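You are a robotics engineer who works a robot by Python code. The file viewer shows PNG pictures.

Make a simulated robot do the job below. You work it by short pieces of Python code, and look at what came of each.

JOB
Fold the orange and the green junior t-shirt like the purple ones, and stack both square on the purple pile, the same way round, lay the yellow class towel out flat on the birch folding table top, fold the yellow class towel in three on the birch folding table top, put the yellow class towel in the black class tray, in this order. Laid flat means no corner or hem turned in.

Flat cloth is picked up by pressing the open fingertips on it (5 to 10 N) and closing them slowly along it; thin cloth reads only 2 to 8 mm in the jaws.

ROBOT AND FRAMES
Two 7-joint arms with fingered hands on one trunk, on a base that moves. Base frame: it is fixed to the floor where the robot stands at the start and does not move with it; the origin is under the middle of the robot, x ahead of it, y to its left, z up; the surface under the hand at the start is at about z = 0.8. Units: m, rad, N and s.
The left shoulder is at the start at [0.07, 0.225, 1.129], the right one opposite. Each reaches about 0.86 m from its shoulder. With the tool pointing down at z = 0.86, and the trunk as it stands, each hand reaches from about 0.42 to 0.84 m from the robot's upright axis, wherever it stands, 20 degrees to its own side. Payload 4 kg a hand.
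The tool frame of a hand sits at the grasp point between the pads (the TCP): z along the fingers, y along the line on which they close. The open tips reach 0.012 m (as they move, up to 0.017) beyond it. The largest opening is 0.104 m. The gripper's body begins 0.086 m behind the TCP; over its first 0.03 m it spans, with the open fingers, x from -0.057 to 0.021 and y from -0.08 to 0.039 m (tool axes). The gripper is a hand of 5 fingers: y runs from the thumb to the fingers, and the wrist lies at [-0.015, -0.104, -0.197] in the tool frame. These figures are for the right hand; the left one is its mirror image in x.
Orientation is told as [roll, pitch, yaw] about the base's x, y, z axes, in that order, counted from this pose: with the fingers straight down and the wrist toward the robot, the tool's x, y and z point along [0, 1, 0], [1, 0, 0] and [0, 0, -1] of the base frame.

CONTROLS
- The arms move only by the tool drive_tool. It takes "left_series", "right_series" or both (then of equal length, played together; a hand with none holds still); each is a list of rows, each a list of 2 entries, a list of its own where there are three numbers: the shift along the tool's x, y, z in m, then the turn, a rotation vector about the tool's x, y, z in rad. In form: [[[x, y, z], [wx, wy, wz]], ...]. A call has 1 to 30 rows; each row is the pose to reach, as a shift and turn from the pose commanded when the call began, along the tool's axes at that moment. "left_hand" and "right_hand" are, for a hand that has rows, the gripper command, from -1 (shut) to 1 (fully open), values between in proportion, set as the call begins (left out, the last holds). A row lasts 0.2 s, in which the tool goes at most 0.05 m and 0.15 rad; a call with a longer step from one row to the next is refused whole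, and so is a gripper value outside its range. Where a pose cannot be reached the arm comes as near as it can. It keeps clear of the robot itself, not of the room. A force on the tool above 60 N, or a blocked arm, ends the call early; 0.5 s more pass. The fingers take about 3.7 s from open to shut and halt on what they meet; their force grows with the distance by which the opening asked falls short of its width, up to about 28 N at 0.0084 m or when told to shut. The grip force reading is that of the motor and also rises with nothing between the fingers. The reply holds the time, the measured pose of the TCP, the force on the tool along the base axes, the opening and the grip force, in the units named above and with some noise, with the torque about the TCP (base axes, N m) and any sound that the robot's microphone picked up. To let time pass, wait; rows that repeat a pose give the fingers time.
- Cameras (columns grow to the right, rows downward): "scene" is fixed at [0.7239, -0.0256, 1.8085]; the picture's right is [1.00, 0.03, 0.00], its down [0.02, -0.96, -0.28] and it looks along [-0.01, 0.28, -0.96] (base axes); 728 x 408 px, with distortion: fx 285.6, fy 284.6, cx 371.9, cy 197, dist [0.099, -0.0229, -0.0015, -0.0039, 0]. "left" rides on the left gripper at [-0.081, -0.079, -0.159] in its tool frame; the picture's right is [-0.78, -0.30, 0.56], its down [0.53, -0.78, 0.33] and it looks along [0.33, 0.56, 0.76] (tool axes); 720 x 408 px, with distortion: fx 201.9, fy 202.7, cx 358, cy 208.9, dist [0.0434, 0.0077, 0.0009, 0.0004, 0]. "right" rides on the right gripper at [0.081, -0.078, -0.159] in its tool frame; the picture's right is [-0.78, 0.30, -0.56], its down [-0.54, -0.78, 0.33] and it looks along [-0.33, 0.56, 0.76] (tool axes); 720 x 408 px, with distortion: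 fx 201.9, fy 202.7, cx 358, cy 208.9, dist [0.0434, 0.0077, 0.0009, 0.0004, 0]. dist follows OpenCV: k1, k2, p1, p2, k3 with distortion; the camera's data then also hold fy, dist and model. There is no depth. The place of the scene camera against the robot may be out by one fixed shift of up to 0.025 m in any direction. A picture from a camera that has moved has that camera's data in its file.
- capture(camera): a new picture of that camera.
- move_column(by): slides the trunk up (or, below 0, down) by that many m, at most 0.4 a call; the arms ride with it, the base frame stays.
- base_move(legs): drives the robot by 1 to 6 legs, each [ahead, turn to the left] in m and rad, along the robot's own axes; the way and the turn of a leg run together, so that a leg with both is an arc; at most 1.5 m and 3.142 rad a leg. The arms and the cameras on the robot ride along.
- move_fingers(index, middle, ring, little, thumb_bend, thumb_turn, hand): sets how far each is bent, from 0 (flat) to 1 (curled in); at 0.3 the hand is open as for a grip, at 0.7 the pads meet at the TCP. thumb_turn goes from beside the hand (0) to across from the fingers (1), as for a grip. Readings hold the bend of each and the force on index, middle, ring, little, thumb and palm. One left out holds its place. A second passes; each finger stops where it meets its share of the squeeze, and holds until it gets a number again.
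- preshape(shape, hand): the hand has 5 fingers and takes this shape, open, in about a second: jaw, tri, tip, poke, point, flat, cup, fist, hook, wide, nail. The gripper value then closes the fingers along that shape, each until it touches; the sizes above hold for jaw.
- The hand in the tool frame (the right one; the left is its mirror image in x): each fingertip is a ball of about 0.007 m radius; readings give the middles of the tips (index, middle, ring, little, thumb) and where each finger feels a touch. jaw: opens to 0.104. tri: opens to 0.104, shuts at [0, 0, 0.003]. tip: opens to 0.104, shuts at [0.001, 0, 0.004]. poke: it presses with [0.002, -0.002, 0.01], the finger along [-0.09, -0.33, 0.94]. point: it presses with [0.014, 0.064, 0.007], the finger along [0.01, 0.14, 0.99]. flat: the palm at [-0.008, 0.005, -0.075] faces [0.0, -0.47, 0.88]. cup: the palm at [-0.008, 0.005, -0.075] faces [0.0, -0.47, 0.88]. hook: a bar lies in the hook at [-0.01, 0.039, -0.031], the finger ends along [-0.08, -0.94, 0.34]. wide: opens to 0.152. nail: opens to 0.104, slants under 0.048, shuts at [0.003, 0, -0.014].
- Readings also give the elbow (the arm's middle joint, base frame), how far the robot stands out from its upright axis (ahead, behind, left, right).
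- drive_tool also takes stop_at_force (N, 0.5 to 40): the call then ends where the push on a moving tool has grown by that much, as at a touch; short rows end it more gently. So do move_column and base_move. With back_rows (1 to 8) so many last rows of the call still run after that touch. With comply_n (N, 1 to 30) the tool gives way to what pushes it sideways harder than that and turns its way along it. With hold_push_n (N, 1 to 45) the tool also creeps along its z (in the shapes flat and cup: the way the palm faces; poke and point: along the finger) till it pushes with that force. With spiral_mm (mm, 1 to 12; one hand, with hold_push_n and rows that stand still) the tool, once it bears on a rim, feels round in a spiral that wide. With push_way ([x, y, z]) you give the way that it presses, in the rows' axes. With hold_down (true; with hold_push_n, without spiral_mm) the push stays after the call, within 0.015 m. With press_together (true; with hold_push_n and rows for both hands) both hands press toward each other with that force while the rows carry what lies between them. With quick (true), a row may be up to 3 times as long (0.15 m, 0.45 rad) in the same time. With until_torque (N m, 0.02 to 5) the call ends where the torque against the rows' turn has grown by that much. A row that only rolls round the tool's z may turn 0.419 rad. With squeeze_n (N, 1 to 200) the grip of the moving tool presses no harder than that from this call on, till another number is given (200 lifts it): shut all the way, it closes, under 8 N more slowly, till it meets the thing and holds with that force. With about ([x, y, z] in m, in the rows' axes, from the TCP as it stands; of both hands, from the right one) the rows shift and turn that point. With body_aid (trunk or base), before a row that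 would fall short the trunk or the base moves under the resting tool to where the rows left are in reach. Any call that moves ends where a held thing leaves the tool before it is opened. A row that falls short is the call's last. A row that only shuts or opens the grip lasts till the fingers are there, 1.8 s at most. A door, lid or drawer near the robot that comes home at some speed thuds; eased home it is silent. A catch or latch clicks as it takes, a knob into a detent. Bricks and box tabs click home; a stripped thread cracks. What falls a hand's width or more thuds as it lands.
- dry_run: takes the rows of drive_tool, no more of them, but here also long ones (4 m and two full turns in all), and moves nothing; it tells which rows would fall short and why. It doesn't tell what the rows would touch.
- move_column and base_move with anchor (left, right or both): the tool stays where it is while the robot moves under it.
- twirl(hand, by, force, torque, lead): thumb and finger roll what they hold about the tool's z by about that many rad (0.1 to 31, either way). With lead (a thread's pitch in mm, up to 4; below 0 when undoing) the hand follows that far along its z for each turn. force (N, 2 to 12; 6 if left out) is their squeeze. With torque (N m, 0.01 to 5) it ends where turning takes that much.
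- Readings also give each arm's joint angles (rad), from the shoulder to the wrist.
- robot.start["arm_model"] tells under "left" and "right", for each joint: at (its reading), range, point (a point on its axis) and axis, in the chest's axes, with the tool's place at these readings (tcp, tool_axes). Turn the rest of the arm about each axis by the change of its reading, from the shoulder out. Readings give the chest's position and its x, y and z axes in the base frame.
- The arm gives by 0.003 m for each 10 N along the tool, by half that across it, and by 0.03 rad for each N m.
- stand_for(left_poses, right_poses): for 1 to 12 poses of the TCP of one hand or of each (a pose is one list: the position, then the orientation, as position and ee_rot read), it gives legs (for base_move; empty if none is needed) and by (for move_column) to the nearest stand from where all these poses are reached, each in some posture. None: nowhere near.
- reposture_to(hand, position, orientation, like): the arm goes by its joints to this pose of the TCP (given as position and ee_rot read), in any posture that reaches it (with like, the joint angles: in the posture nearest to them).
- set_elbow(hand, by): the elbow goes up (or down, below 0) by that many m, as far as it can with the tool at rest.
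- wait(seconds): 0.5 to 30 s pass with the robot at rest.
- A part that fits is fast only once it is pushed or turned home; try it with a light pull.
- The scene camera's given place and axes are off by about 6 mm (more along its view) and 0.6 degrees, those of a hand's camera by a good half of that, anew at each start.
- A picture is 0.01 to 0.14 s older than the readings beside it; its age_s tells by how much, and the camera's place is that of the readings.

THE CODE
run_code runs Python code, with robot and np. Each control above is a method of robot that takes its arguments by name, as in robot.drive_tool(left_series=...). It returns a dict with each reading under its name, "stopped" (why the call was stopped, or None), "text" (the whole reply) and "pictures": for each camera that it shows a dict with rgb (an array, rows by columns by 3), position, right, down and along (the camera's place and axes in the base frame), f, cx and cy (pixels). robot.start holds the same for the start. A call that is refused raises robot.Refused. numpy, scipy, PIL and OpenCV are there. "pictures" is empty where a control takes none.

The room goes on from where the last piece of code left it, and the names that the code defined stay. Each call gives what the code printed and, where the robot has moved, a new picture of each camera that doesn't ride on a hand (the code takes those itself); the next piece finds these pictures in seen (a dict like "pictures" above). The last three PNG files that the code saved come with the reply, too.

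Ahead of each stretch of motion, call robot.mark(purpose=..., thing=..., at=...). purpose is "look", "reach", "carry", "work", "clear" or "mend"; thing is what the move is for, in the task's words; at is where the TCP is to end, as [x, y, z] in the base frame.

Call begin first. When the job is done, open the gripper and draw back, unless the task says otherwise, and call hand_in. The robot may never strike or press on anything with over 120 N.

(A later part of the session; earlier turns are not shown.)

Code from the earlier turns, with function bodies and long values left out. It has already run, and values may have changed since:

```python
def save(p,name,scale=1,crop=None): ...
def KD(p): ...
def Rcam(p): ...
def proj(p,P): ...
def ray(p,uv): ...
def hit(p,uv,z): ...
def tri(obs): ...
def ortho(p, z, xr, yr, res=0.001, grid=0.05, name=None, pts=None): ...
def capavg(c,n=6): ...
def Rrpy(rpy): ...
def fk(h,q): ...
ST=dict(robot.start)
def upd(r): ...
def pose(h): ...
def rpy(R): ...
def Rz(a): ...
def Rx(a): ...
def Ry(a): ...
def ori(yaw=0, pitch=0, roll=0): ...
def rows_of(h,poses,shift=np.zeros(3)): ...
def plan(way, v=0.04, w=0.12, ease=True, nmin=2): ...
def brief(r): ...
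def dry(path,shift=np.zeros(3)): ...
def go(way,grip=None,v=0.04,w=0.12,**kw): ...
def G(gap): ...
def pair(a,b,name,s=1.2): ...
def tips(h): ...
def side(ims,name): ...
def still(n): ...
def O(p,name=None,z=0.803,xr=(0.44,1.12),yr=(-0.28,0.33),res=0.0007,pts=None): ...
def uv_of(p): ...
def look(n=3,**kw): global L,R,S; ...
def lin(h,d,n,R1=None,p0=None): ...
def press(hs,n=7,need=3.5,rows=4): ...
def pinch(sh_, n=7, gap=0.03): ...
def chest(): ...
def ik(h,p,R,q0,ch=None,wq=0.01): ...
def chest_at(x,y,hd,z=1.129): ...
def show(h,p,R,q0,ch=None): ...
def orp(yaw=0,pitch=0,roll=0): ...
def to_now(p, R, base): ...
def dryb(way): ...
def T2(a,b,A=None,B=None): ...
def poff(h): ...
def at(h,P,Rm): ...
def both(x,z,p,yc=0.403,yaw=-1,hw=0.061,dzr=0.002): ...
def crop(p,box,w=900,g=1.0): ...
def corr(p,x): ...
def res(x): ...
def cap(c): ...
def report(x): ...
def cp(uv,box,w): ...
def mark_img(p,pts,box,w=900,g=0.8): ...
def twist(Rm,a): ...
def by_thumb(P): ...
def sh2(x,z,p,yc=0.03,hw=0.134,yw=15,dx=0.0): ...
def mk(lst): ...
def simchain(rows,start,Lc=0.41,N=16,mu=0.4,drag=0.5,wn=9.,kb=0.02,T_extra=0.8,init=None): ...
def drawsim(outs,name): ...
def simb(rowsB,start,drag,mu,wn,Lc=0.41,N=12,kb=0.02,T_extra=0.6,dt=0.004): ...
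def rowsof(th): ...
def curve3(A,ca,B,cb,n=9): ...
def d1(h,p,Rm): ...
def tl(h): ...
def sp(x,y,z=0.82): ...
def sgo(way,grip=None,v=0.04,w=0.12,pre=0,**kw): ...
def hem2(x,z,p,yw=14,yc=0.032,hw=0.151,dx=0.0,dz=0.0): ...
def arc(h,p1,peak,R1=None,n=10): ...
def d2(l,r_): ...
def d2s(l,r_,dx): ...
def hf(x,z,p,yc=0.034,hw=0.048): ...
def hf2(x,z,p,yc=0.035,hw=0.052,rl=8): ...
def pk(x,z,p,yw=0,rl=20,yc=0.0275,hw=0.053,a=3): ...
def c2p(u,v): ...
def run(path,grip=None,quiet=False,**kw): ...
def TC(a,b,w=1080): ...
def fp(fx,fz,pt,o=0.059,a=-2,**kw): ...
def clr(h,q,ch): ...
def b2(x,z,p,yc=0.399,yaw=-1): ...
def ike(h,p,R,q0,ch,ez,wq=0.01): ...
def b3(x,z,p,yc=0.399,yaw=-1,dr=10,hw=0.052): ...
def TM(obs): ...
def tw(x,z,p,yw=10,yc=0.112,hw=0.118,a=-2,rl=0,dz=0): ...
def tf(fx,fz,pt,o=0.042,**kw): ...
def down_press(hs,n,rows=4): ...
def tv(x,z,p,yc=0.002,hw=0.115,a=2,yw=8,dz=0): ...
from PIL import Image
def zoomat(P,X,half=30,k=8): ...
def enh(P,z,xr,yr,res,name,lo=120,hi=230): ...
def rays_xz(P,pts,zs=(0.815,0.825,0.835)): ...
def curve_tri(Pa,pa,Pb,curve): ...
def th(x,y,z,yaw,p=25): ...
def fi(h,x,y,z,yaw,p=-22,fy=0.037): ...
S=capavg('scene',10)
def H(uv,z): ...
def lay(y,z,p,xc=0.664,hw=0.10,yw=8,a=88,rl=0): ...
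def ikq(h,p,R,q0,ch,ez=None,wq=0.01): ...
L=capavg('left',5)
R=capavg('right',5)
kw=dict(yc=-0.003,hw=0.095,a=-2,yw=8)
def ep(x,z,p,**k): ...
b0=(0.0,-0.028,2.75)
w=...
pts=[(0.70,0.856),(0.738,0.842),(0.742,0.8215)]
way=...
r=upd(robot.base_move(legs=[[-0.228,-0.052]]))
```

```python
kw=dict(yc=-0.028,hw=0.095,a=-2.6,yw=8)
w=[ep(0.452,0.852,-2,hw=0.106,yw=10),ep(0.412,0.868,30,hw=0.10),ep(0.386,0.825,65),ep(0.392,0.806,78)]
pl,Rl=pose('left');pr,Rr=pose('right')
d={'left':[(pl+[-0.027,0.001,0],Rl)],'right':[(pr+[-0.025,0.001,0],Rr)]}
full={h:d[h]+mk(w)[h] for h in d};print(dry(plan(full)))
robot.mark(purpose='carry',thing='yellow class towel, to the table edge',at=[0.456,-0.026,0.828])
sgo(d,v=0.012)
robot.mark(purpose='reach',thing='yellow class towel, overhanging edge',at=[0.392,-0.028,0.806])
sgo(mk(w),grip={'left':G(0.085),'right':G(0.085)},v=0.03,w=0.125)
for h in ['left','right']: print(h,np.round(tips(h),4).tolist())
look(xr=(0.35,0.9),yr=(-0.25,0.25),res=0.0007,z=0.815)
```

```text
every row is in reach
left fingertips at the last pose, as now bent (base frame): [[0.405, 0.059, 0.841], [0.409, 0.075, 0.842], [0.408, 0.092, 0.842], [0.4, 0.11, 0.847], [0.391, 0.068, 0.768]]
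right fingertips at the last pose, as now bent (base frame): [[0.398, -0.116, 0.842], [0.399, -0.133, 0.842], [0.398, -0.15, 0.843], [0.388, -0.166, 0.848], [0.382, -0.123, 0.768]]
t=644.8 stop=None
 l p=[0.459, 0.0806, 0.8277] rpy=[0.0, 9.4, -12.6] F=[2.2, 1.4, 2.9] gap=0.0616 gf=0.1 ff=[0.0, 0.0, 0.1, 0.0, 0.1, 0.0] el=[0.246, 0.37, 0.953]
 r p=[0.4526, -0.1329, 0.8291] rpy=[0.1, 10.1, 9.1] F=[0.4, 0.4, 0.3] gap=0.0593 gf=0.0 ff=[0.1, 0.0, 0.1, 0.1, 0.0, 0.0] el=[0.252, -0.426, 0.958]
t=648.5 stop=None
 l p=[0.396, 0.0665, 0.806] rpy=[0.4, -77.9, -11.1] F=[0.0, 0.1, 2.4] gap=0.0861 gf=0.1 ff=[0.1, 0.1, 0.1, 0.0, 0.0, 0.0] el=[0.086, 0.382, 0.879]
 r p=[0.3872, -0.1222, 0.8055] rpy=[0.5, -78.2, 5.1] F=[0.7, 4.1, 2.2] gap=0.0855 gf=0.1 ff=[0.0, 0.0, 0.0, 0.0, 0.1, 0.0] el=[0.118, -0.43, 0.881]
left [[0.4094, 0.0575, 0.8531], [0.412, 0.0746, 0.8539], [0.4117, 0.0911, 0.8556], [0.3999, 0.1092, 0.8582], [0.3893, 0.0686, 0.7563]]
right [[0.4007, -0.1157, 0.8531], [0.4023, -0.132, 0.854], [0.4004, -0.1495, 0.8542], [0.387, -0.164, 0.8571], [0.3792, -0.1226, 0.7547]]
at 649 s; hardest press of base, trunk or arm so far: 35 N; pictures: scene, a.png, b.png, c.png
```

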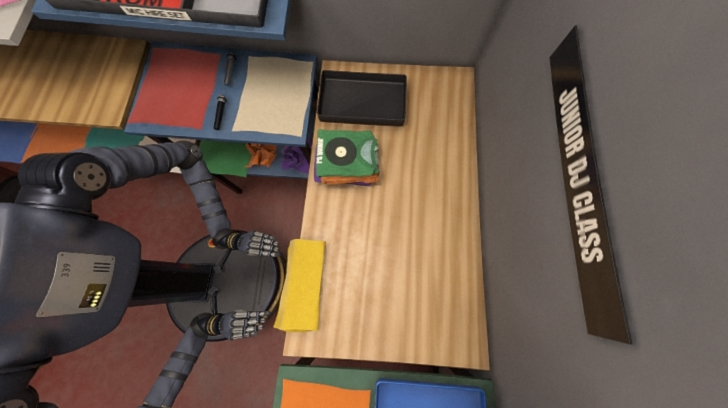

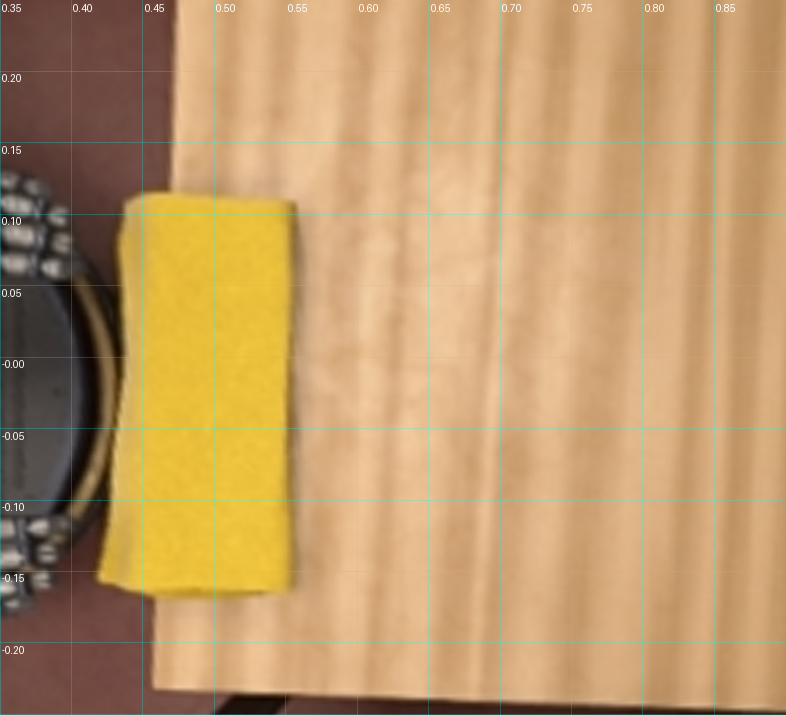

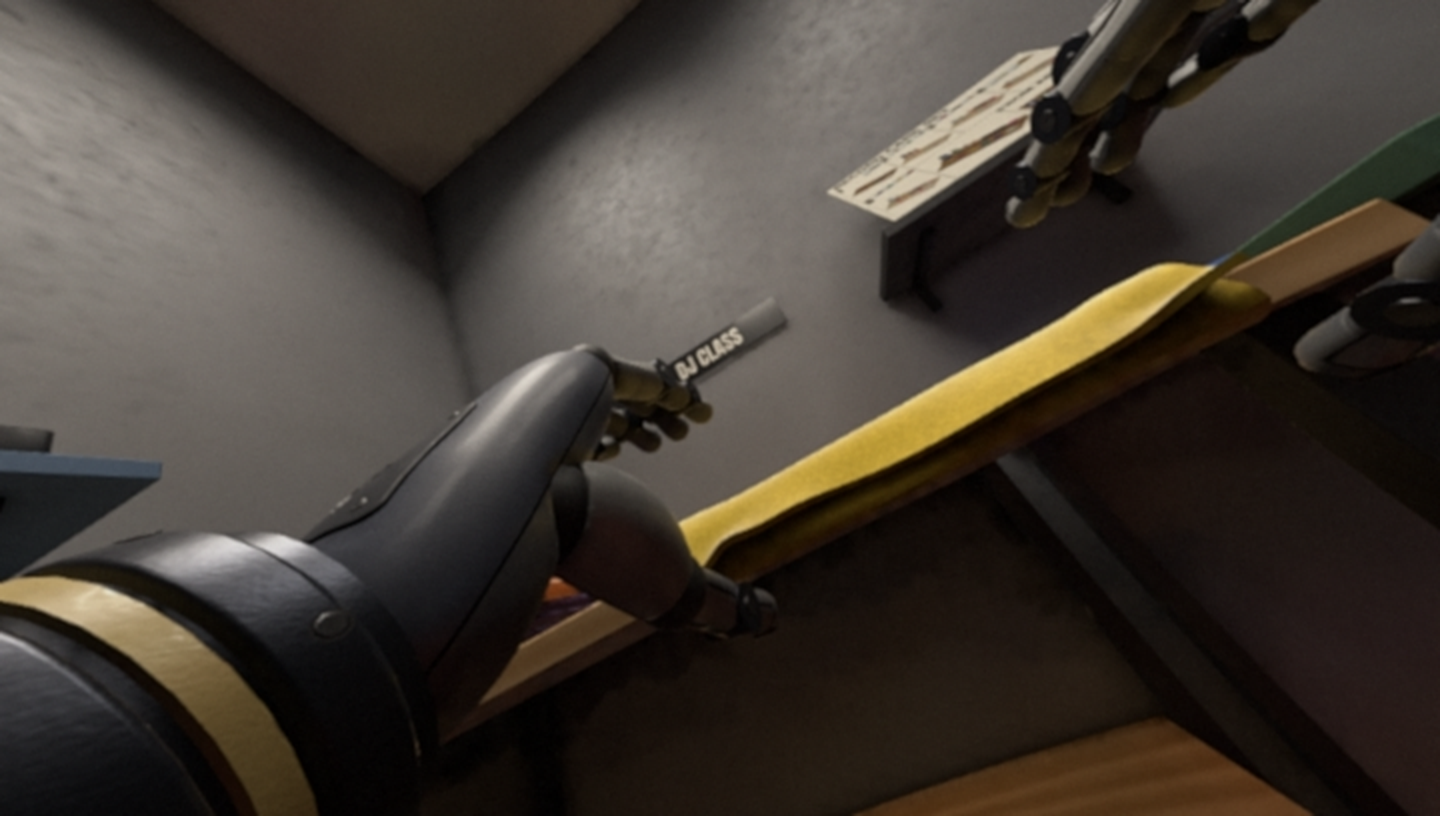

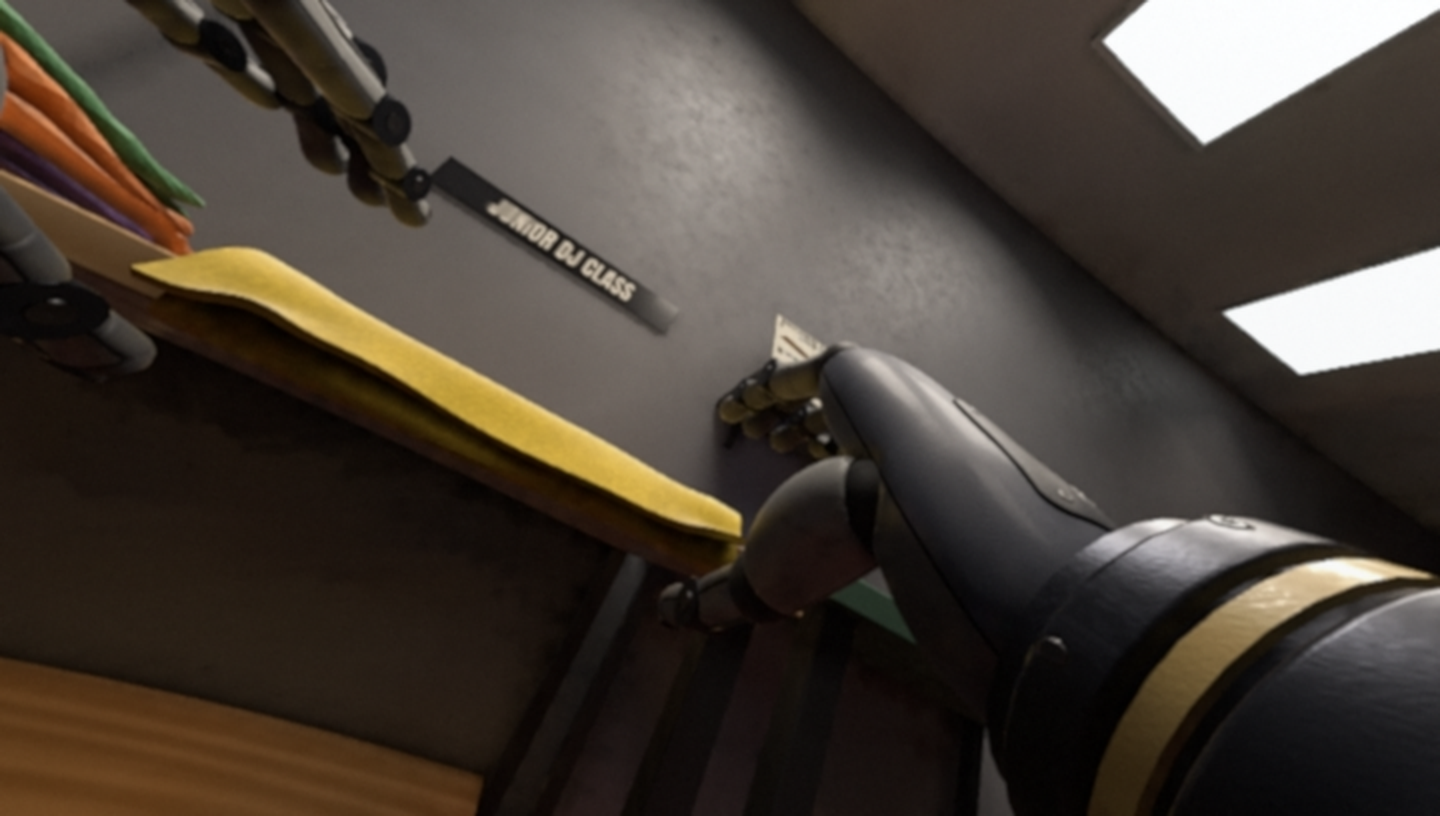

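```python
L=capavg('left',6);R=capavg('right',6)
W=Image.new('RGB',(1400,1100))
W.paste(crop(L,(310,100,720,330),1000,0.5),(0,0));W.paste(crop(R,(0,100,410,330),1000,0.5),(0,550));W.save('a.png')
def rays_x(P,pts,xs=(0.425,0.435,0.445)):
    for uv in pts:
        d=ray(P,np.array(uv)/2)[0];print(uv,[np.round((P['position']+d*(x-P['position'][0])/d[0])[1:],3).tolist() for x in xs])
print('flap edge');rays_x(L,[(722,545),(800,500),(950,430),(1100,350),(1222,268)]);rays_x(R,[(133,266),(250,305),(400,388),(600,490),(742,541)])
print('nose bottom');rays_x(L,[(780,572),(900,510),(1050,432),(1180,360),(1265,312)],xs=(0.435,0.445,0.455));rays_x(R,[(165,325),(300,398),(500,495),(680,574)],xs=(0.435,0.445,0.455))
print('table edge');rays_x(L,[(1300,238),(1375,200),(1330,283)],xs=(0.452,0.456,0.46));rays_x(R,[(20,180),(100,215),(100,272)],xs=(0.468,0.472,0.476))
TM([(L,(1222,268)),(R,(742,541))])
```

```text
flap edge
(722, 545) [[0.081, 0.791], [0.084, 0.792], [0.087, 0.793]]
(800, 500) [[0.035, 0.792], [0.035, 0.794], [0.036, 0.795]]
(950, 430) [[-0.042, 0.789], [-0.045, 0.79], [-0.048, 0.791]]
(1100, 350) [[-0.109, 0.791], [-0.115, 0.792], [-0.121, 0.793]]
(1222, 268) [[-0.159, 0.799], [-0.168, 0.8], [-0.176, 0.802]]
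(133, 266) [[0.108, 0.783], [0.115, 0.784], [0.122, 0.785]]
(250, 305) [[0.078, 0.789], [0.085, 0.79], [0.091, 0.792]]
(400, 388) [[0.022, 0.786], [0.025, 0.787], [0.029, 0.788]]
(600, 490) [[-0.077, 0.787], [-0.078, 0.788], [-0.079, 0.789]]
(742, 541) [[-0.162, 0.799], [-0.167, 0.8], [-0.172, 0.802]]
nose bottom
(780, 572) [[0.062, 0.767], [0.064, 0.767], [0.066, 0.767]]
(900, 510) [[-0.005, 0.768], [-0.006, 0.768], [-0.007, 0.768]]
(1050, 432) [[-0.078, 0.77], [-0.082, 0.77], [-0.086, 0.771]]
(1180, 360) [[-0.132, 0.774], [-0.139, 0.775], [-0.146, 0.775]]
(1265, 312) [[-0.163, 0.777], [-0.172, 0.778], [-0.18, 0.778]]
(165, 325) [[0.095, 0.77], [0.102, 0.77], [0.109, 0.771]]
(300, 398) [[0.049, 0.766], [0.054, 0.766], [0.058, 0.766]]
(500, 495) [[-0.037, 0.764], [-0.037, 0.764], [-0.036, 0.764]]
(680, 574) [[-0.139, 0.768], [-0.143, 0.769], [-0.147, 0.769]]
table edge
(1300, 238) [[-0.207, 0.8], [-0.21, 0.8], [-0.214, 0.801]]
(1375, 200) [[-0.23, 0.8], [-0.234, 0.801], [-0.238, 0.802]]
(1330, 283) [[-0.198, 0.778], [-0.202, 0.778], [-0.206, 0.779]]
(20, 180) [[0.179, 0.799], [0.183, 0.8], [0.186, 0.801]]
(100, 215) [[0.159, 0.801], [0.162, 0.801], [0.166, 0.802]]
(100, 272) [[0.143, 0.78], [0.146, 0.78], [0.15, 0.78]]
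[ 0.4336 -0.1664  0.8001] [[-0.0, -0.0], [-0.0, 0.0]]
at 649 s; hardest press of base, trunk or arm so far: 35 N; pictures: a.png
```

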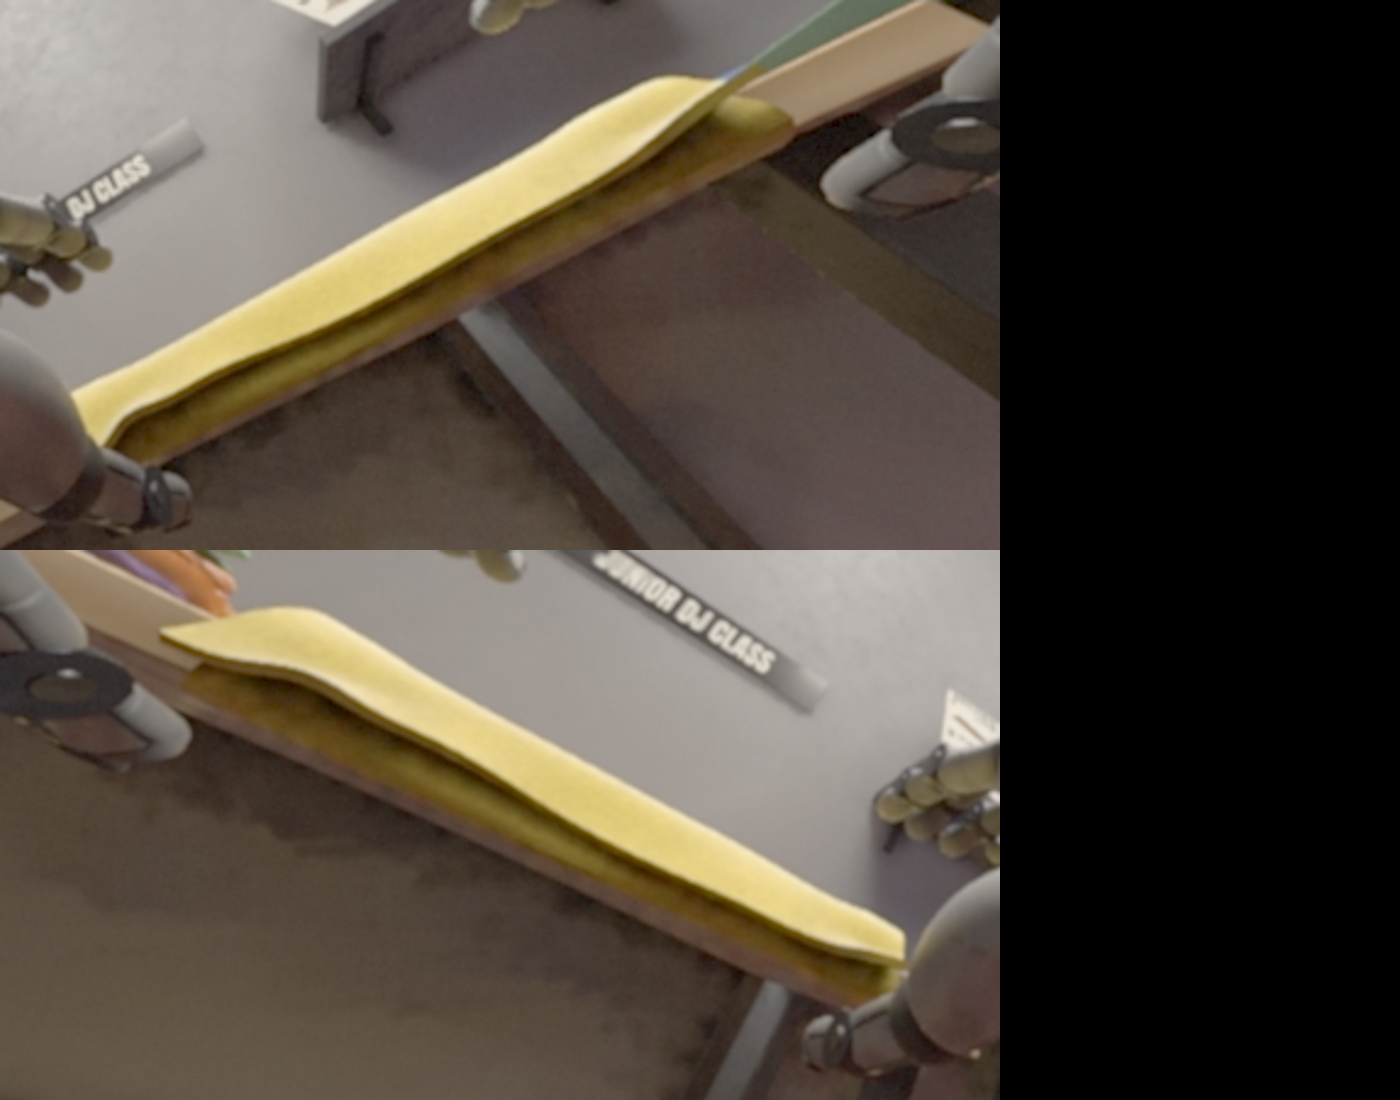

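```python
def tp(x,z,p=76,o=0.0505,yc=-0.028,hw=0.095,a=-2.6,yw=8):
    n=np.array([-np.sin(np.radians(a)),np.cos(np.radians(a)),0]);c=np.array([x,yc,z]);off=np.array([0,-o,0.0025])
    Rl,Rr=ori(a-yw,p,0),ori(a+yw,p,0)
    return (c+n*hw-Rl@off,Rl),(c-n*hw-Rr@off,Rr)
robot.mark(purpose='reach',thing='yellow class towel, overhanging edge',at=[0.458,-0.028,0.845])
sgo(mk([tp(0.42,0.75),tp(0.464,0.751),tp(0.463,0.763),tp(0.451,0.775),tp(0.442,0.787),tp(0.44,0.795),tp(0.449,0.796)]),v=0.013)
for h in ['left','right']: print(h,np.round(tips(h),4).tolist())
look(xr=(0.35,0.9),yr=(-0.25,0.25),res=0.0007,z=0.815)
W=Image.new('RGB',(1400,1100))
W.paste(crop(L,(310,60,720,330),830,0.55),(0,0));W.paste(crop(R,(0,60,410,330),830,0.55),(0,550));W.paste(crop(L,(560,60,720,220),550,0.55),(840,0));W.paste(crop(R,(0,60,160,220),550,0.55),(840,550));W.save('b.png')
```

```text
t=651.9 stop=None
 l p=[0.4626, 0.0656, 0.8456] rpy=[-1.4, -76.1, -9.3] F=[-2.6, 0.2, 2.6] gap=0.0861 gf=0.0 ff=[0.0, 0.1, 0.1, 0.0, 0.1, 0.0] el=[0.115, 0.383, 0.8851]
 r p=[0.4544, -0.123, 0.8453] rpy=[-1.0, -75.8, 6.1] F=[-0.9, 5.5, 2.7] gap=0.0855 gf=0.1 ff=[0.1, 0.1, 0.0, 0.0, 0.0, 0.0] el=[0.1491, -0.436, 0.895]
left [[0.4775, 0.0567, 0.8923], [0.4801, 0.0738, 0.893], [0.4798, 0.0903, 0.8946], [0.4681, 0.1084, 0.8976], [0.4543, 0.0676, 0.7961]]
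right [[0.4699, -0.1162, 0.8923], [0.4715, -0.1324, 0.8933], [0.4694, -0.15, 0.8937], [0.4561, -0.1643, 0.8973], [0.4443, -0.1238, 0.7948]]
at 652 s; hardest press of base, trunk or arm so far: 35 N; pictures: scene, a.png, c.png, b.png
```

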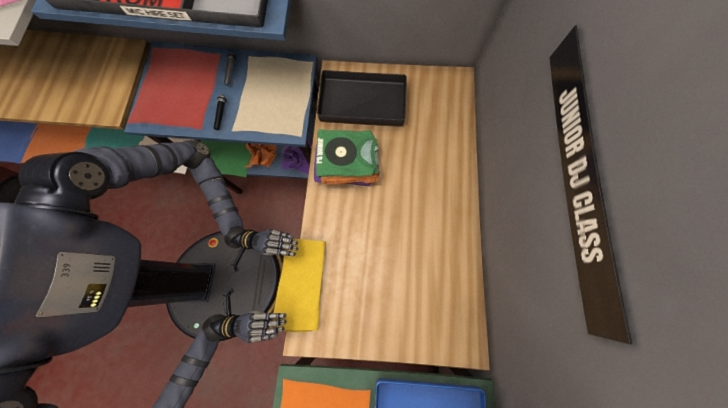

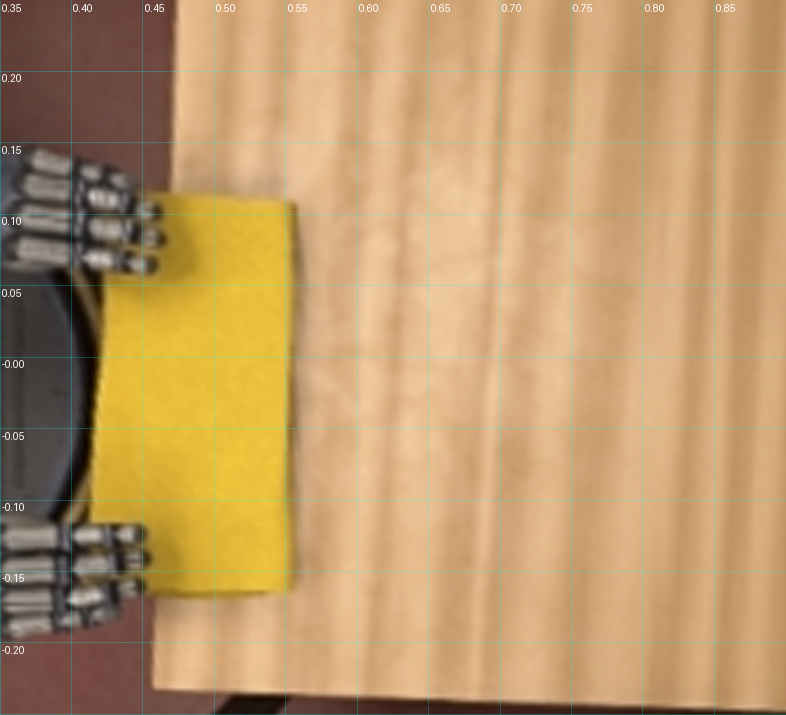

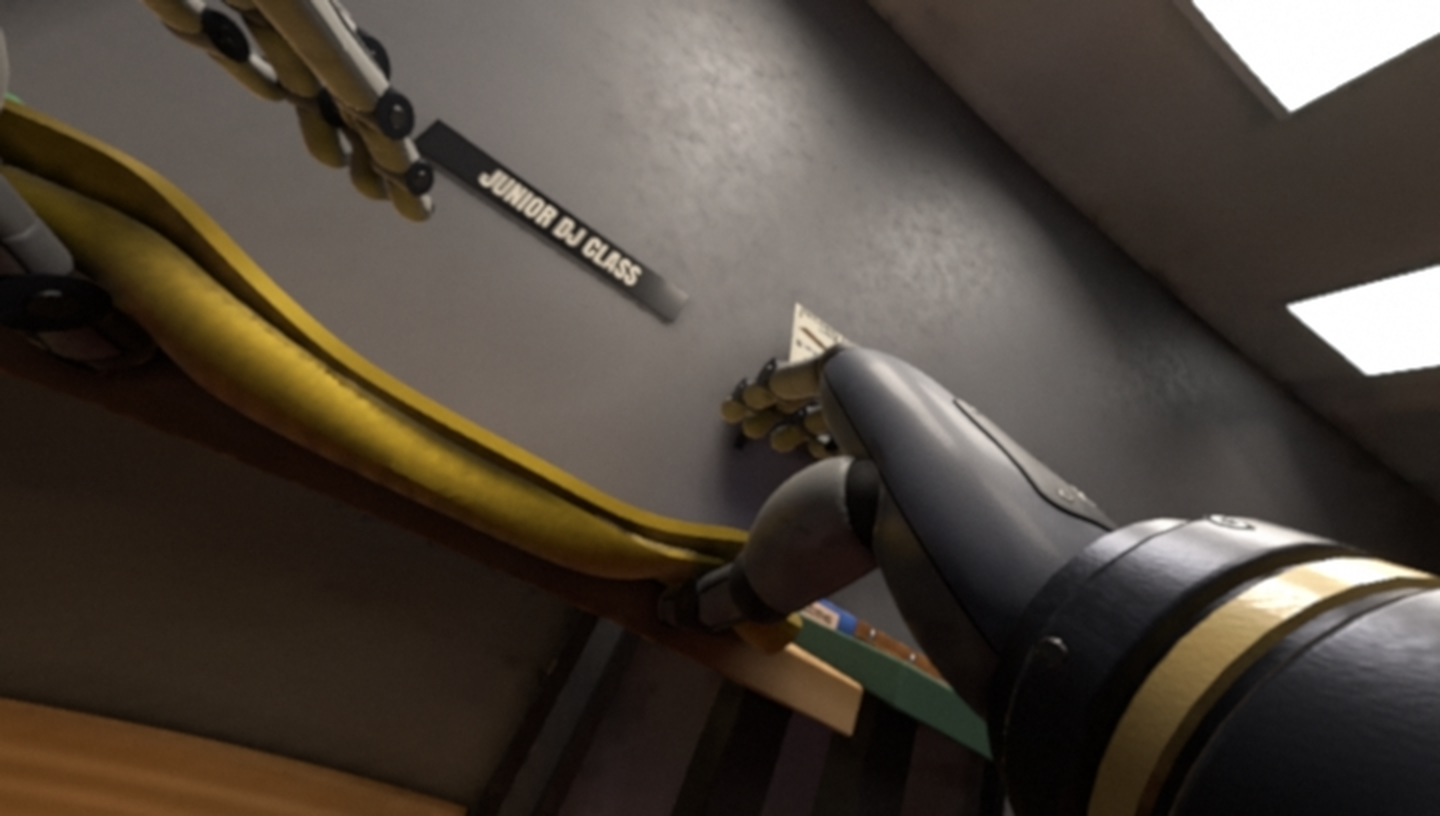

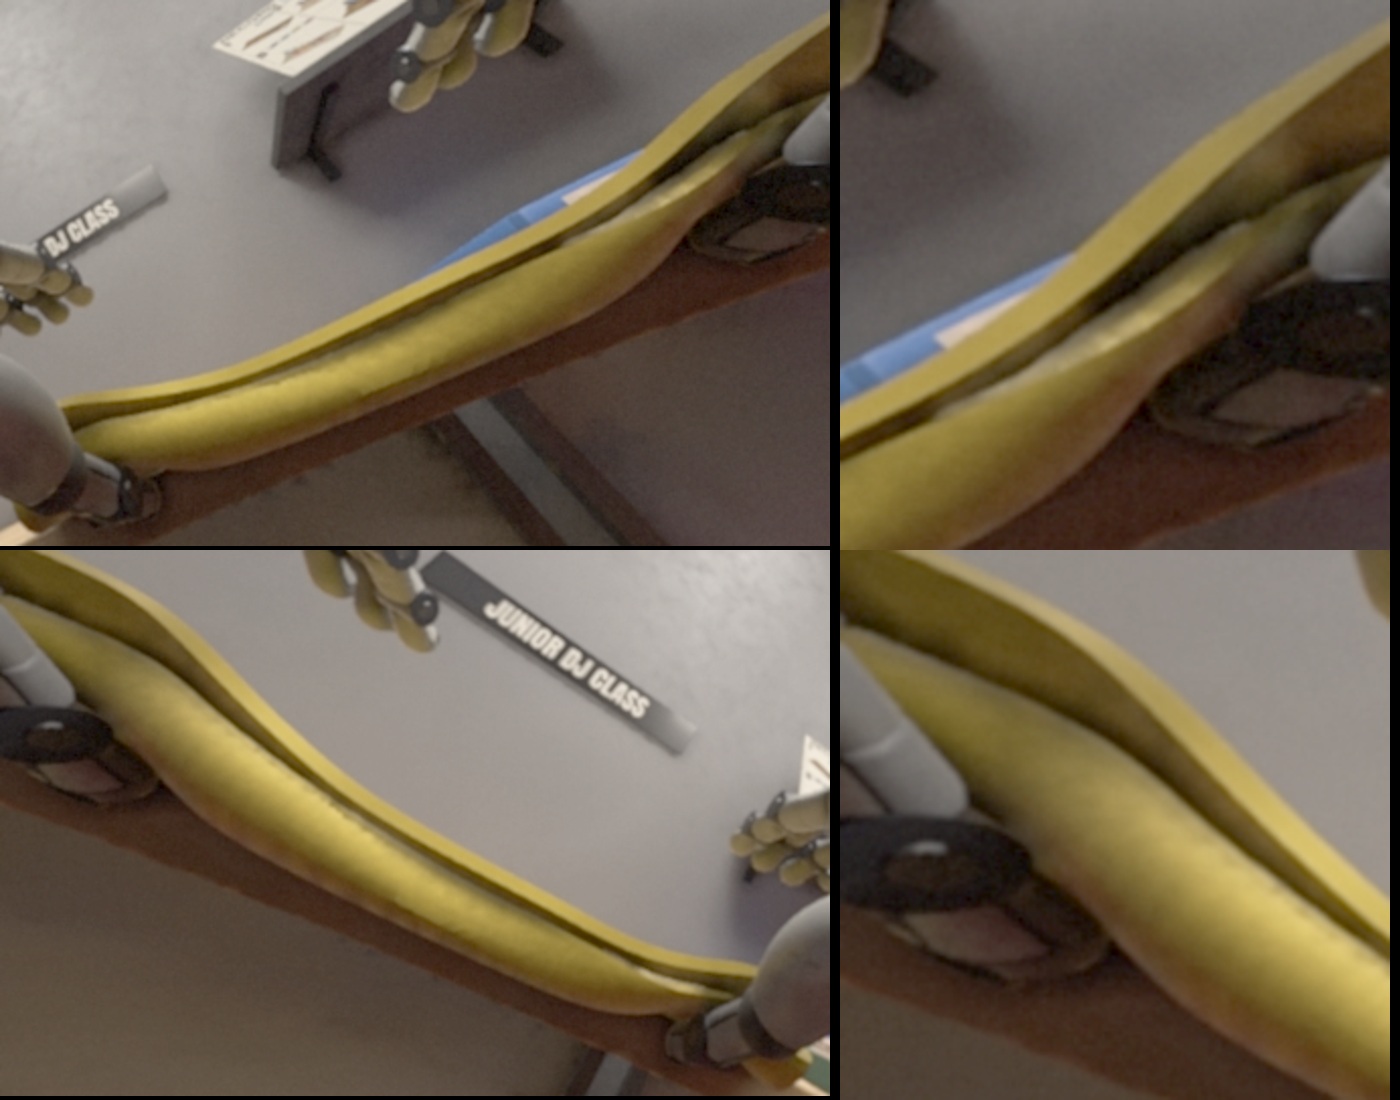

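```python
robot.mark(purpose='reach',thing='yellow class towel, overhanging edge',at=[0.45,-0.028,0.812])
k=13
rows=[[[0,-0.034*min(1,(i+1)/k),0],[0,0,0]] for i in range(k+3)]
r=upd(robot.drive_tool(left_series=rows,right_series=rows,left_hand=-1,right_hand=-1));brief(r)
print(tl('left'),tl('right'))
for h in ['left','right']: print(h,np.round(tips(h),4).tolist())
look(xr=(0.35,0.9),yr=(-0.25,0.25),res=0.0007,z=0.815)
```

```text
t=655.7 stop=None
 l p=[0.4545, 0.0663, 0.8141] rpy=[-0.9, -76.3, -9.8] F=[-0.4, -0.6, 5.1] gap=0.0000 gf=27.8 ff=[0.0, 0.0, 0.0, 0.1, 0.0, 0.0] el=[0.111, 0.375, 0.879]
 r p=[0.4463, -0.124, 0.8135] rpy=[-1.4, -76.0, 6.5] F=[0.3, 3.9, 6.8] gap=0.0000 gf=27.9 ff=[0.0, 0.1, 0.0, 0.0, 0.0, 0.0] el=[0.146, -0.428, 0.888]
[[-0.0047, 0.0058, 0.0044], [0.0139, 0.0042, 0.0053], [0.0012, -0.0127, 0.0033]] [[0.0061, 0.0037, 0.0038], [-0.0093, 0.0046, 0.0064], [0.0021, -0.0111, 0.0029]]
left [[0.4592, 0.0607, 0.8187], [0.4631, 0.0788, 0.8169], [0.4607, 0.0932, 0.8153], [0.4513, 0.1105, 0.8173], [0.4549, 0.0674, 0.801]]
right [[0.4503, -0.1175, 0.8161], [0.4544, -0.1326, 0.8165], [0.4514, -0.1532, 0.8153], [0.4386, -0.1681, 0.8183], [0.4462, -0.122, 0.802]]
at 656 s; hardest press of base, trunk or arm so far: 35 N; pictures: scene, a.png, b.png, c.png
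```

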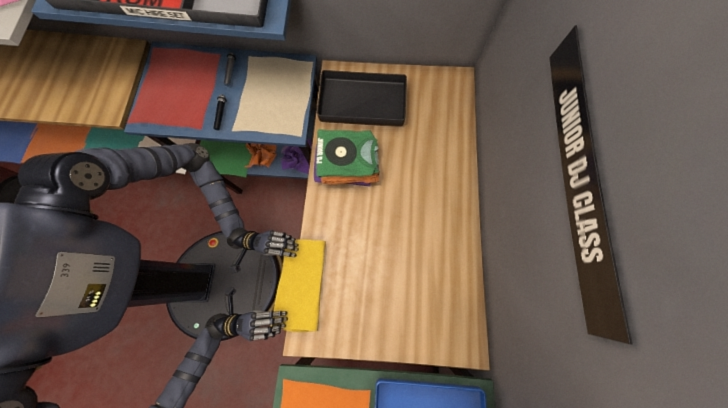

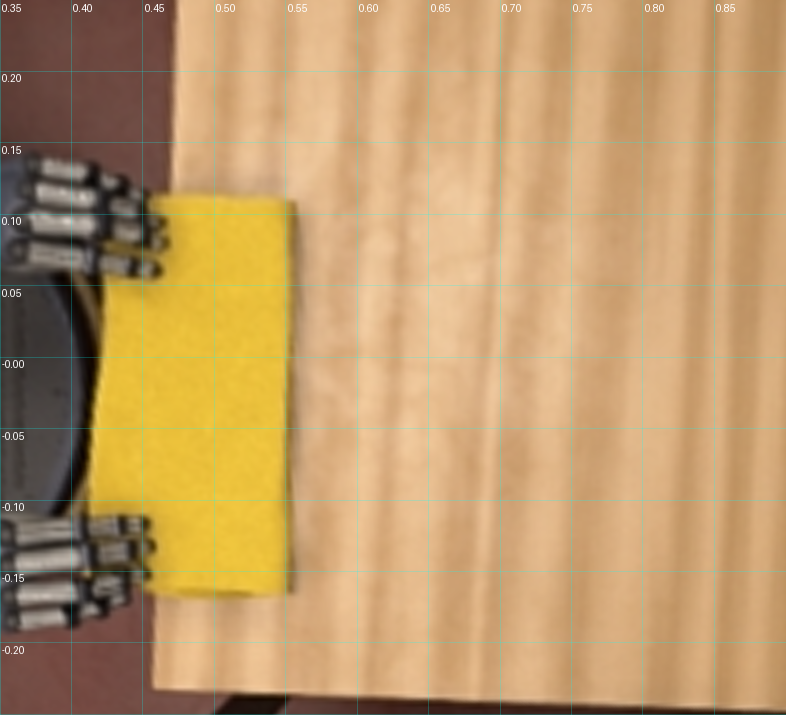

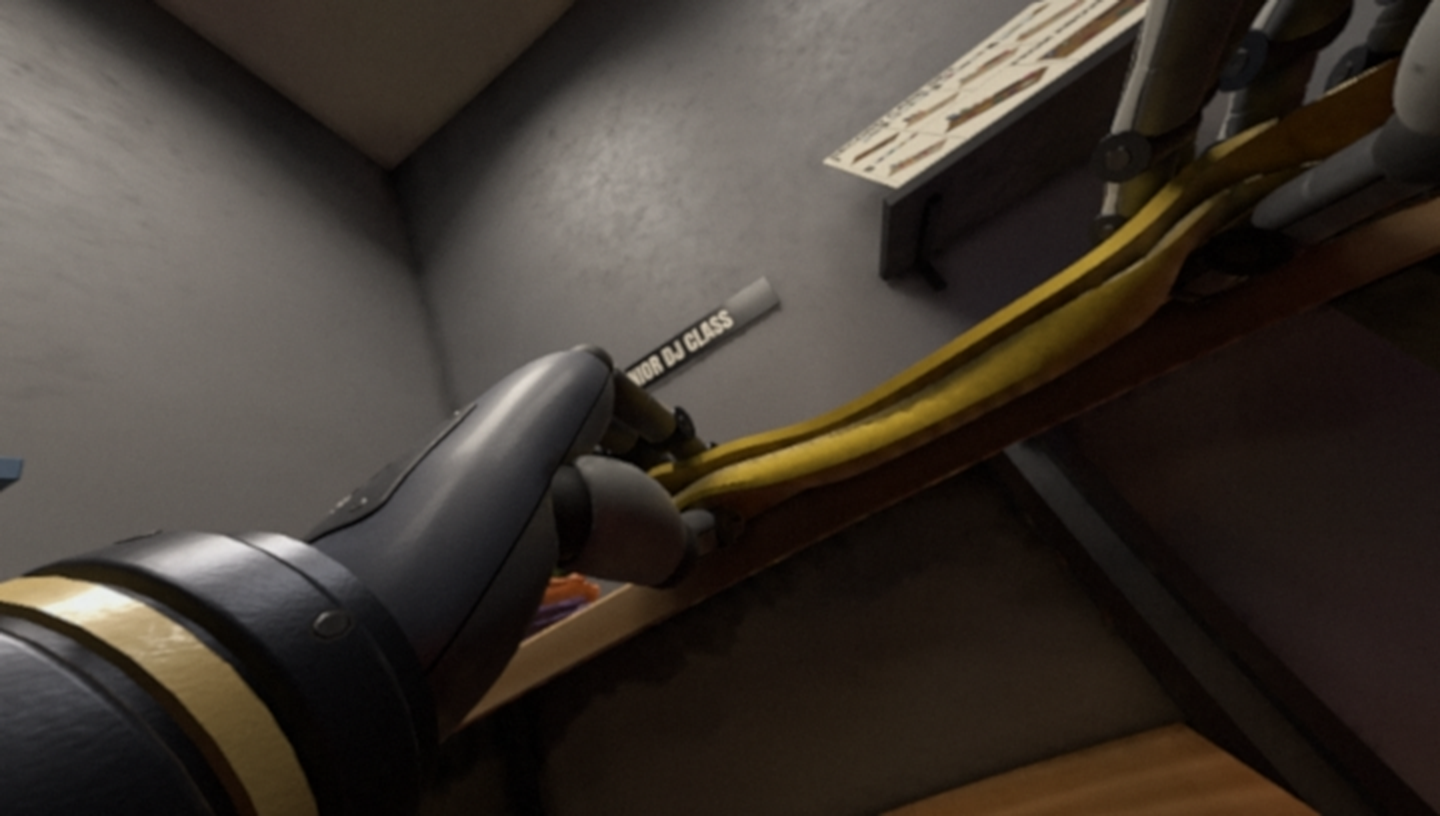

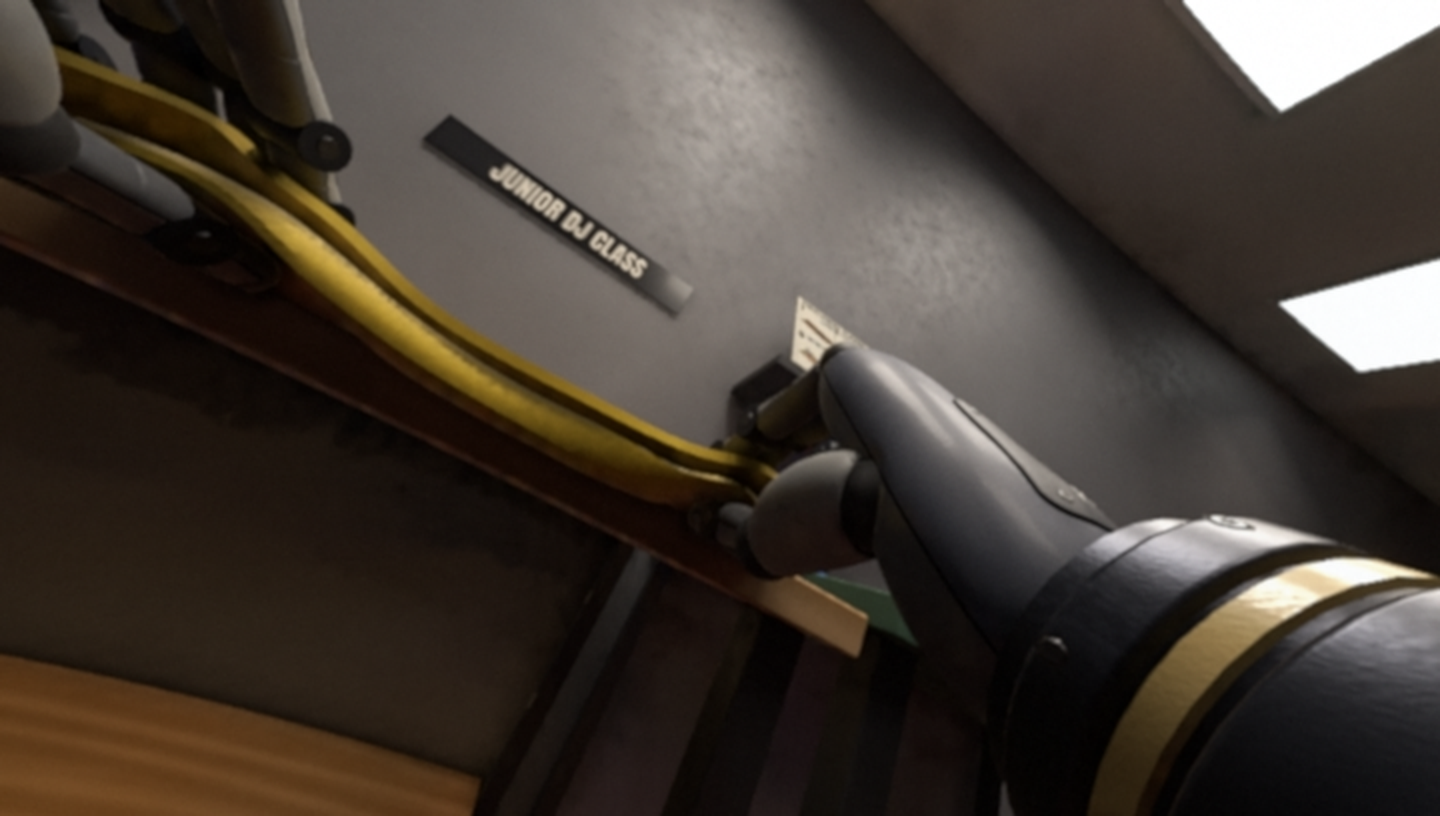

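```python
bF=(0.243,0.095,58)
def tn(pr,b): return tuple(to_now(p,Rm,b) for p,Rm in pr)
lk=dict(xc=0.667,hw=0.0955,a=87.7)
carry=tn(lay(0.575,1.035,46,**lk),bF);print([np.round(p,3) for p,Rm in carry])
kw=dict(yc=-0.029,hw=0.0955,a=-2.5,yw=8)
lift=[ep(0.452,0.835,75),ep(0.47,0.875,68),ep(0.505,0.925,58,a=0),ep(0.55,0.985,50,a=10,yc=-0.05),carry]
lays=[tn(lay(*w,**lk),bF) for w in [(0.66,1.02,45),(0.715,0.95,42),(0.712,0.915,38),(0.675,0.875,28),(0.645,0.845,18)]]
print(dry(plan(mk(lift+lays),v=0.06,w=0.2)))
ch=chest_at(*bF,z=1.149)
for k,h in enumerate(['left','right']):
    q=ST[h+'_joint angles']
    for w in [(0.575,1.035,46),(0.715,0.95,42),(0.645,0.845,18)]:
        q=ikq(h,*lay(*w,**lk)[k],q,ch,ez=0.98)
def sim_base(legs):
    x,y,hd=ST['robot x, y, heading']
    for a,t in legs:
        for i in range(50): hd+=t/100;x+=a/50*np.cos(hd);y+=a/50*np.sin(hd);hd+=t/100
    return round(x,3),round(y,3),round(np.degrees(hd),1)
print(ST['robot x, y, heading'],sim_base([[0.307,1.005]]),sim_base([[0.04,0],[0.27,1.005]]))
```

```text
[array([ 0.559, -0.046,  1.035]), array([ 0.655, -0.211,  1.035])]
every row is in reach
left fingertips at the last pose, as now bent (base frame): [[0.628, -0.01, 0.839], [0.619, 0.008, 0.839], [0.61, 0.019, 0.842], [0.6, 0.031, 0.854], [0.609, -0.011, 0.836]]
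right fingertips at the last pose, as now bent (base frame): [[0.715, -0.164, 0.841], [0.725, -0.177, 0.839], [0.734, -0.194, 0.841], [0.739, -0.208, 0.854], [0.705, -0.179, 0.836]]
   l [0.572 0.579 1.035] [ 0.99 -0.03 -1.17  1.74 -0.6  -1.92  1.15] err 0.000 0.0 el [0.26 0.49 0.97] wr [0.52 0.37 1.1 ] {'shelf': 0.115, 'cart': 0.124, 'pile': 0.157}
   l [0.572 0.719 0.95 ] [ 1.    0.15 -1.16  1.44 -0.41 -1.53  1.37] err 0.000 0.0 el [0.21 0.53 0.98] wr [0.52 0.52 1.03] {'shelf': 0.126, 'cart': 0.129, 'pile': 0.128}
   l [0.572 0.649 0.845] [ 1.    0.12 -1.25  1.41  0.01 -1.61  1.46] err 0.000 0.0 el [0.22 0.52 0.98] wr [0.53 0.49 1.  ] {'shelf': 0.162, 'cart': 0.097, 'pile': 0.065}
   r [0.762 0.571 1.035] [ 0.79  0.79 -0.57  1.65 -1.75  0.53  2.82] err 0.000 0.0 el [0.76 0.07 0.99] wr [0.8  0.36 1.1 ] {'shelf': 0.28, 'cart': 0.346, 'pile': 0.156}
   r [0.762 0.711 0.95 ] [ 0.96  0.31 -0.55  0.97 -1.68  0.57  2.31] err 0.000 0.0 el [0.69 0.22 0.98] wr [0.8  0.5  1.03] {'shelf': 0.314, 'cart': 0.309, 'pile': 0.102}
   r [0.762 0.641 0.845] [ 0.93  0.43 -0.74  1.06 -1.95  0.78  2.69] err 0.000 0.0 el [0.71 0.18 0.98] wr [0.79 0.48 1.  ] {'shelf': 0.337, 'cart': 0.292, 'pile': 0.071}
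[-0.024, -0.0305, 0.007] (np.float64(0.233), np.float64(0.113), np.float64(58.0)) (np.float64(0.242), np.float64(0.096), np.float64(58.0))
at 656 s; hardest press of base, trunk or arm so far: 35 N; pictures: scene
```

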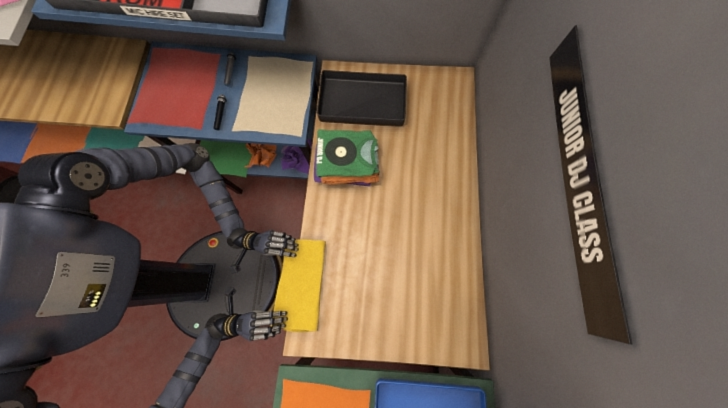

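```python
path=plan(mk(lift+lays),v=0.04,w=0.12)
for h in ['right','left']:
    q=np.array(ST[h+'_joint angles']);print(h,np.round(q,2))
    for i,(p,Rm) in enumerate(path[h]):
        q,e,a,el=ik(h,p,Rm,q)
        if i%2==0: print(i,np.round(p,2),np.round(q,2),round(e,3),np.round(el,2))
```

```text
right [ 0.35  0.62 -1.44  1.75 -1.63 -1.4   2.05]
0 [ 0.45 -0.12  0.83] [ 0.36  0.65 -1.43  1.81 -1.6  -1.38  2.02] 0.0 [ 0.15 -0.43  0.89]
2 [ 0.47 -0.12  0.89] [ 0.46  0.73 -1.35  2.09 -1.23 -1.24  1.75] 0.0 [ 0.17 -0.46  0.92]
4 [ 0.53 -0.13  0.95] [ 0.7   0.82 -1.25  2.2  -0.68 -1.08  1.54] 0.0 [ 0.21 -0.48  0.97]
6 [ 0.58 -0.15  1.  ] [ 0.98  0.96 -1.23  2.1  -0.22 -0.72  1.44] 0.0 [ 0.22 -0.51  1.04]
8 [ 0.64 -0.2   1.03] [ 1.38  1.06 -1.5   1.79  0.1  -0.15  1.37] 0.0 [ 0.22 -0.53  1.12]
10 [ 0.7  -0.19  1.03] [ 1.52  0.86 -1.68  1.45  0.13  0.06  1.42] 0.0 [ 0.28 -0.49  1.14]
12 [ 0.76 -0.15  0.99] [ 1.47  0.62 -1.68  1.14  0.13  0.14  1.42] 0.0 [ 0.33 -0.43  1.12]
14 [ 0.77 -0.14  0.92] [ 1.39  0.48 -1.72  0.92  0.12  0.21  1.41] 0.0 [ 0.34 -0.39  1.09]
16 [ 0.73 -0.16  0.87] [ 1.55  0.5  -2.1   1.04  0.14  0.17  1.62] 0.0 [ 0.34 -0.4   1.13]
18 [ 0.71 -0.17  0.84] [ 1.65  0.46 -2.32  1.06  0.16  0.19  1.75] 0.0 [ 0.35 -0.38  1.16]
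left [ 0.22  0.62 -1.23  1.73 -1.78 -1.17  2.18]
0 [0.46 0.07 0.83] [ 0.22  0.64 -1.22  1.79 -1.74 -1.14  2.13] 0.0 [0.11 0.38 0.88]
2 [0.48 0.07 0.89] [ 0.31  0.7  -1.13  2.07 -1.29 -1.01  1.75] 0.0 [0.13 0.4  0.9 ]
4 [0.52 0.06 0.95] [ 0.51  0.64 -1.08  2.21 -0.74 -1.17  1.33] 0.0 [0.19 0.38 0.91]
6 [0.54 0.03 1.  ] [ 0.68  0.36 -1.04  2.15 -0.58 -1.5   1.08] 0.0 [0.25 0.3  0.91]
8 [ 0.55 -0.04  1.03] [ 0.83 -0.02 -1.07  1.84 -0.72 -1.79  1.02] 0.0 [0.29 0.18 0.94]
10 [ 0.6  -0.02  1.03] [ 0.88 -0.03 -0.99  1.67 -0.68 -1.72  1.06] 0.0 [0.3  0.17 0.95]
12 [0.66 0.02 0.99] [ 0.88  0.04 -0.93  1.53 -0.6  -1.53  1.13] 0.0 [0.31 0.2  0.95]
14 [0.68 0.03 0.92] [ 0.82  0.05 -0.92  1.4  -0.57 -1.42  1.22] 0.0 [0.29 0.2  0.93]
16 [0.64 0.   0.87] [ 0.75 -0.   -0.89  1.42 -0.44 -1.51  1.17] 0.0 [0.28 0.18 0.92]
18 [ 0.62 -0.01  0.84] [ 0.73 -0.03 -0.85  1.41 -0.36 -1.55  1.14] 0.0 [0.27 0.17 0.91]
at 656 s; hardest press of base, trunk or arm so far: 35 N; pictures: none, as the robot has not moved
```

```python
bF=(0.243,0.09,62)
carry=tn(lay(0.565,1.035,46,**lk),bF);print([np.round(p,3) for p,Rm in carry])
lift=[ep(0.452,0.835,75),ep(0.47,0.875,68),ep(0.505,0.925,58,a=0),ep(0.55,0.985,50,a=9,yc=-0.06),carry]
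robot.mark(purpose='carry',thing='yellow class towel, to the black class tray',at=np.round((carry[0][0]+carry[1][0])/2,3).tolist())
sgo(mk(lift),v=0.028,w=0.08)
print(tl('left'),tl('right'))
for h in ['left','right']: print(h,np.round(ST[h+'_joint angles'],2))
print(ST['chest position'],ST['stands out'])
look(xr=(0.35,0.9),yr=(-0.35,0.15),res=0.0007,z=0.98)
```

```text
[array([ 0.552, -0.089,  1.035]), array([ 0.636, -0.26 ,  1.035])]
t=660.0 stop=None
 l p=[0.5549, -0.0883, 1.0323] rpy=[0.3, -45.7, 17.9] F=[-1.8, -0.1, 1.5] gap=0.0000 gf=28.2 ff=[0.1, 0.0, 0.1, 0.1, 0.0, 0.1] el=[0.309, 0.137, 0.962]
 r p=[0.637, -0.2605, 1.033] rpy=[0.7, -46.1, 33.4] F=[0.7, 3.8, 1.0] gap=0.0000 gf=28.0 ff=[0.0, 0.1, 0.0, 0.0, 0.1, 0.0] el=[0.199, -0.545, 1.135]
[[-0.0061, 0.0049, 0.0048], [0.0094, 0.0037, 0.0055], [-0.0001, -0.0132, 0.0033]] [[0.0071, 0.0056, 0.0057], [-0.0101, 0.0039, 0.0063], [0.0021, -0.0111, 0.0029]]
left [ 0.93 -0.14 -1.14  1.68 -0.66 -1.84  1.1 ]
right [ 1.48  1.15 -1.62  1.72  0.31  0.01  1.21]
[-0.0245, -0.0275, 1.1492] [0.69, 0.27, 0.31, 0.59]
at 660 s; hardest press of base, trunk or arm so far: 35 N; pictures: scene, a.png, b.png, c.png
```

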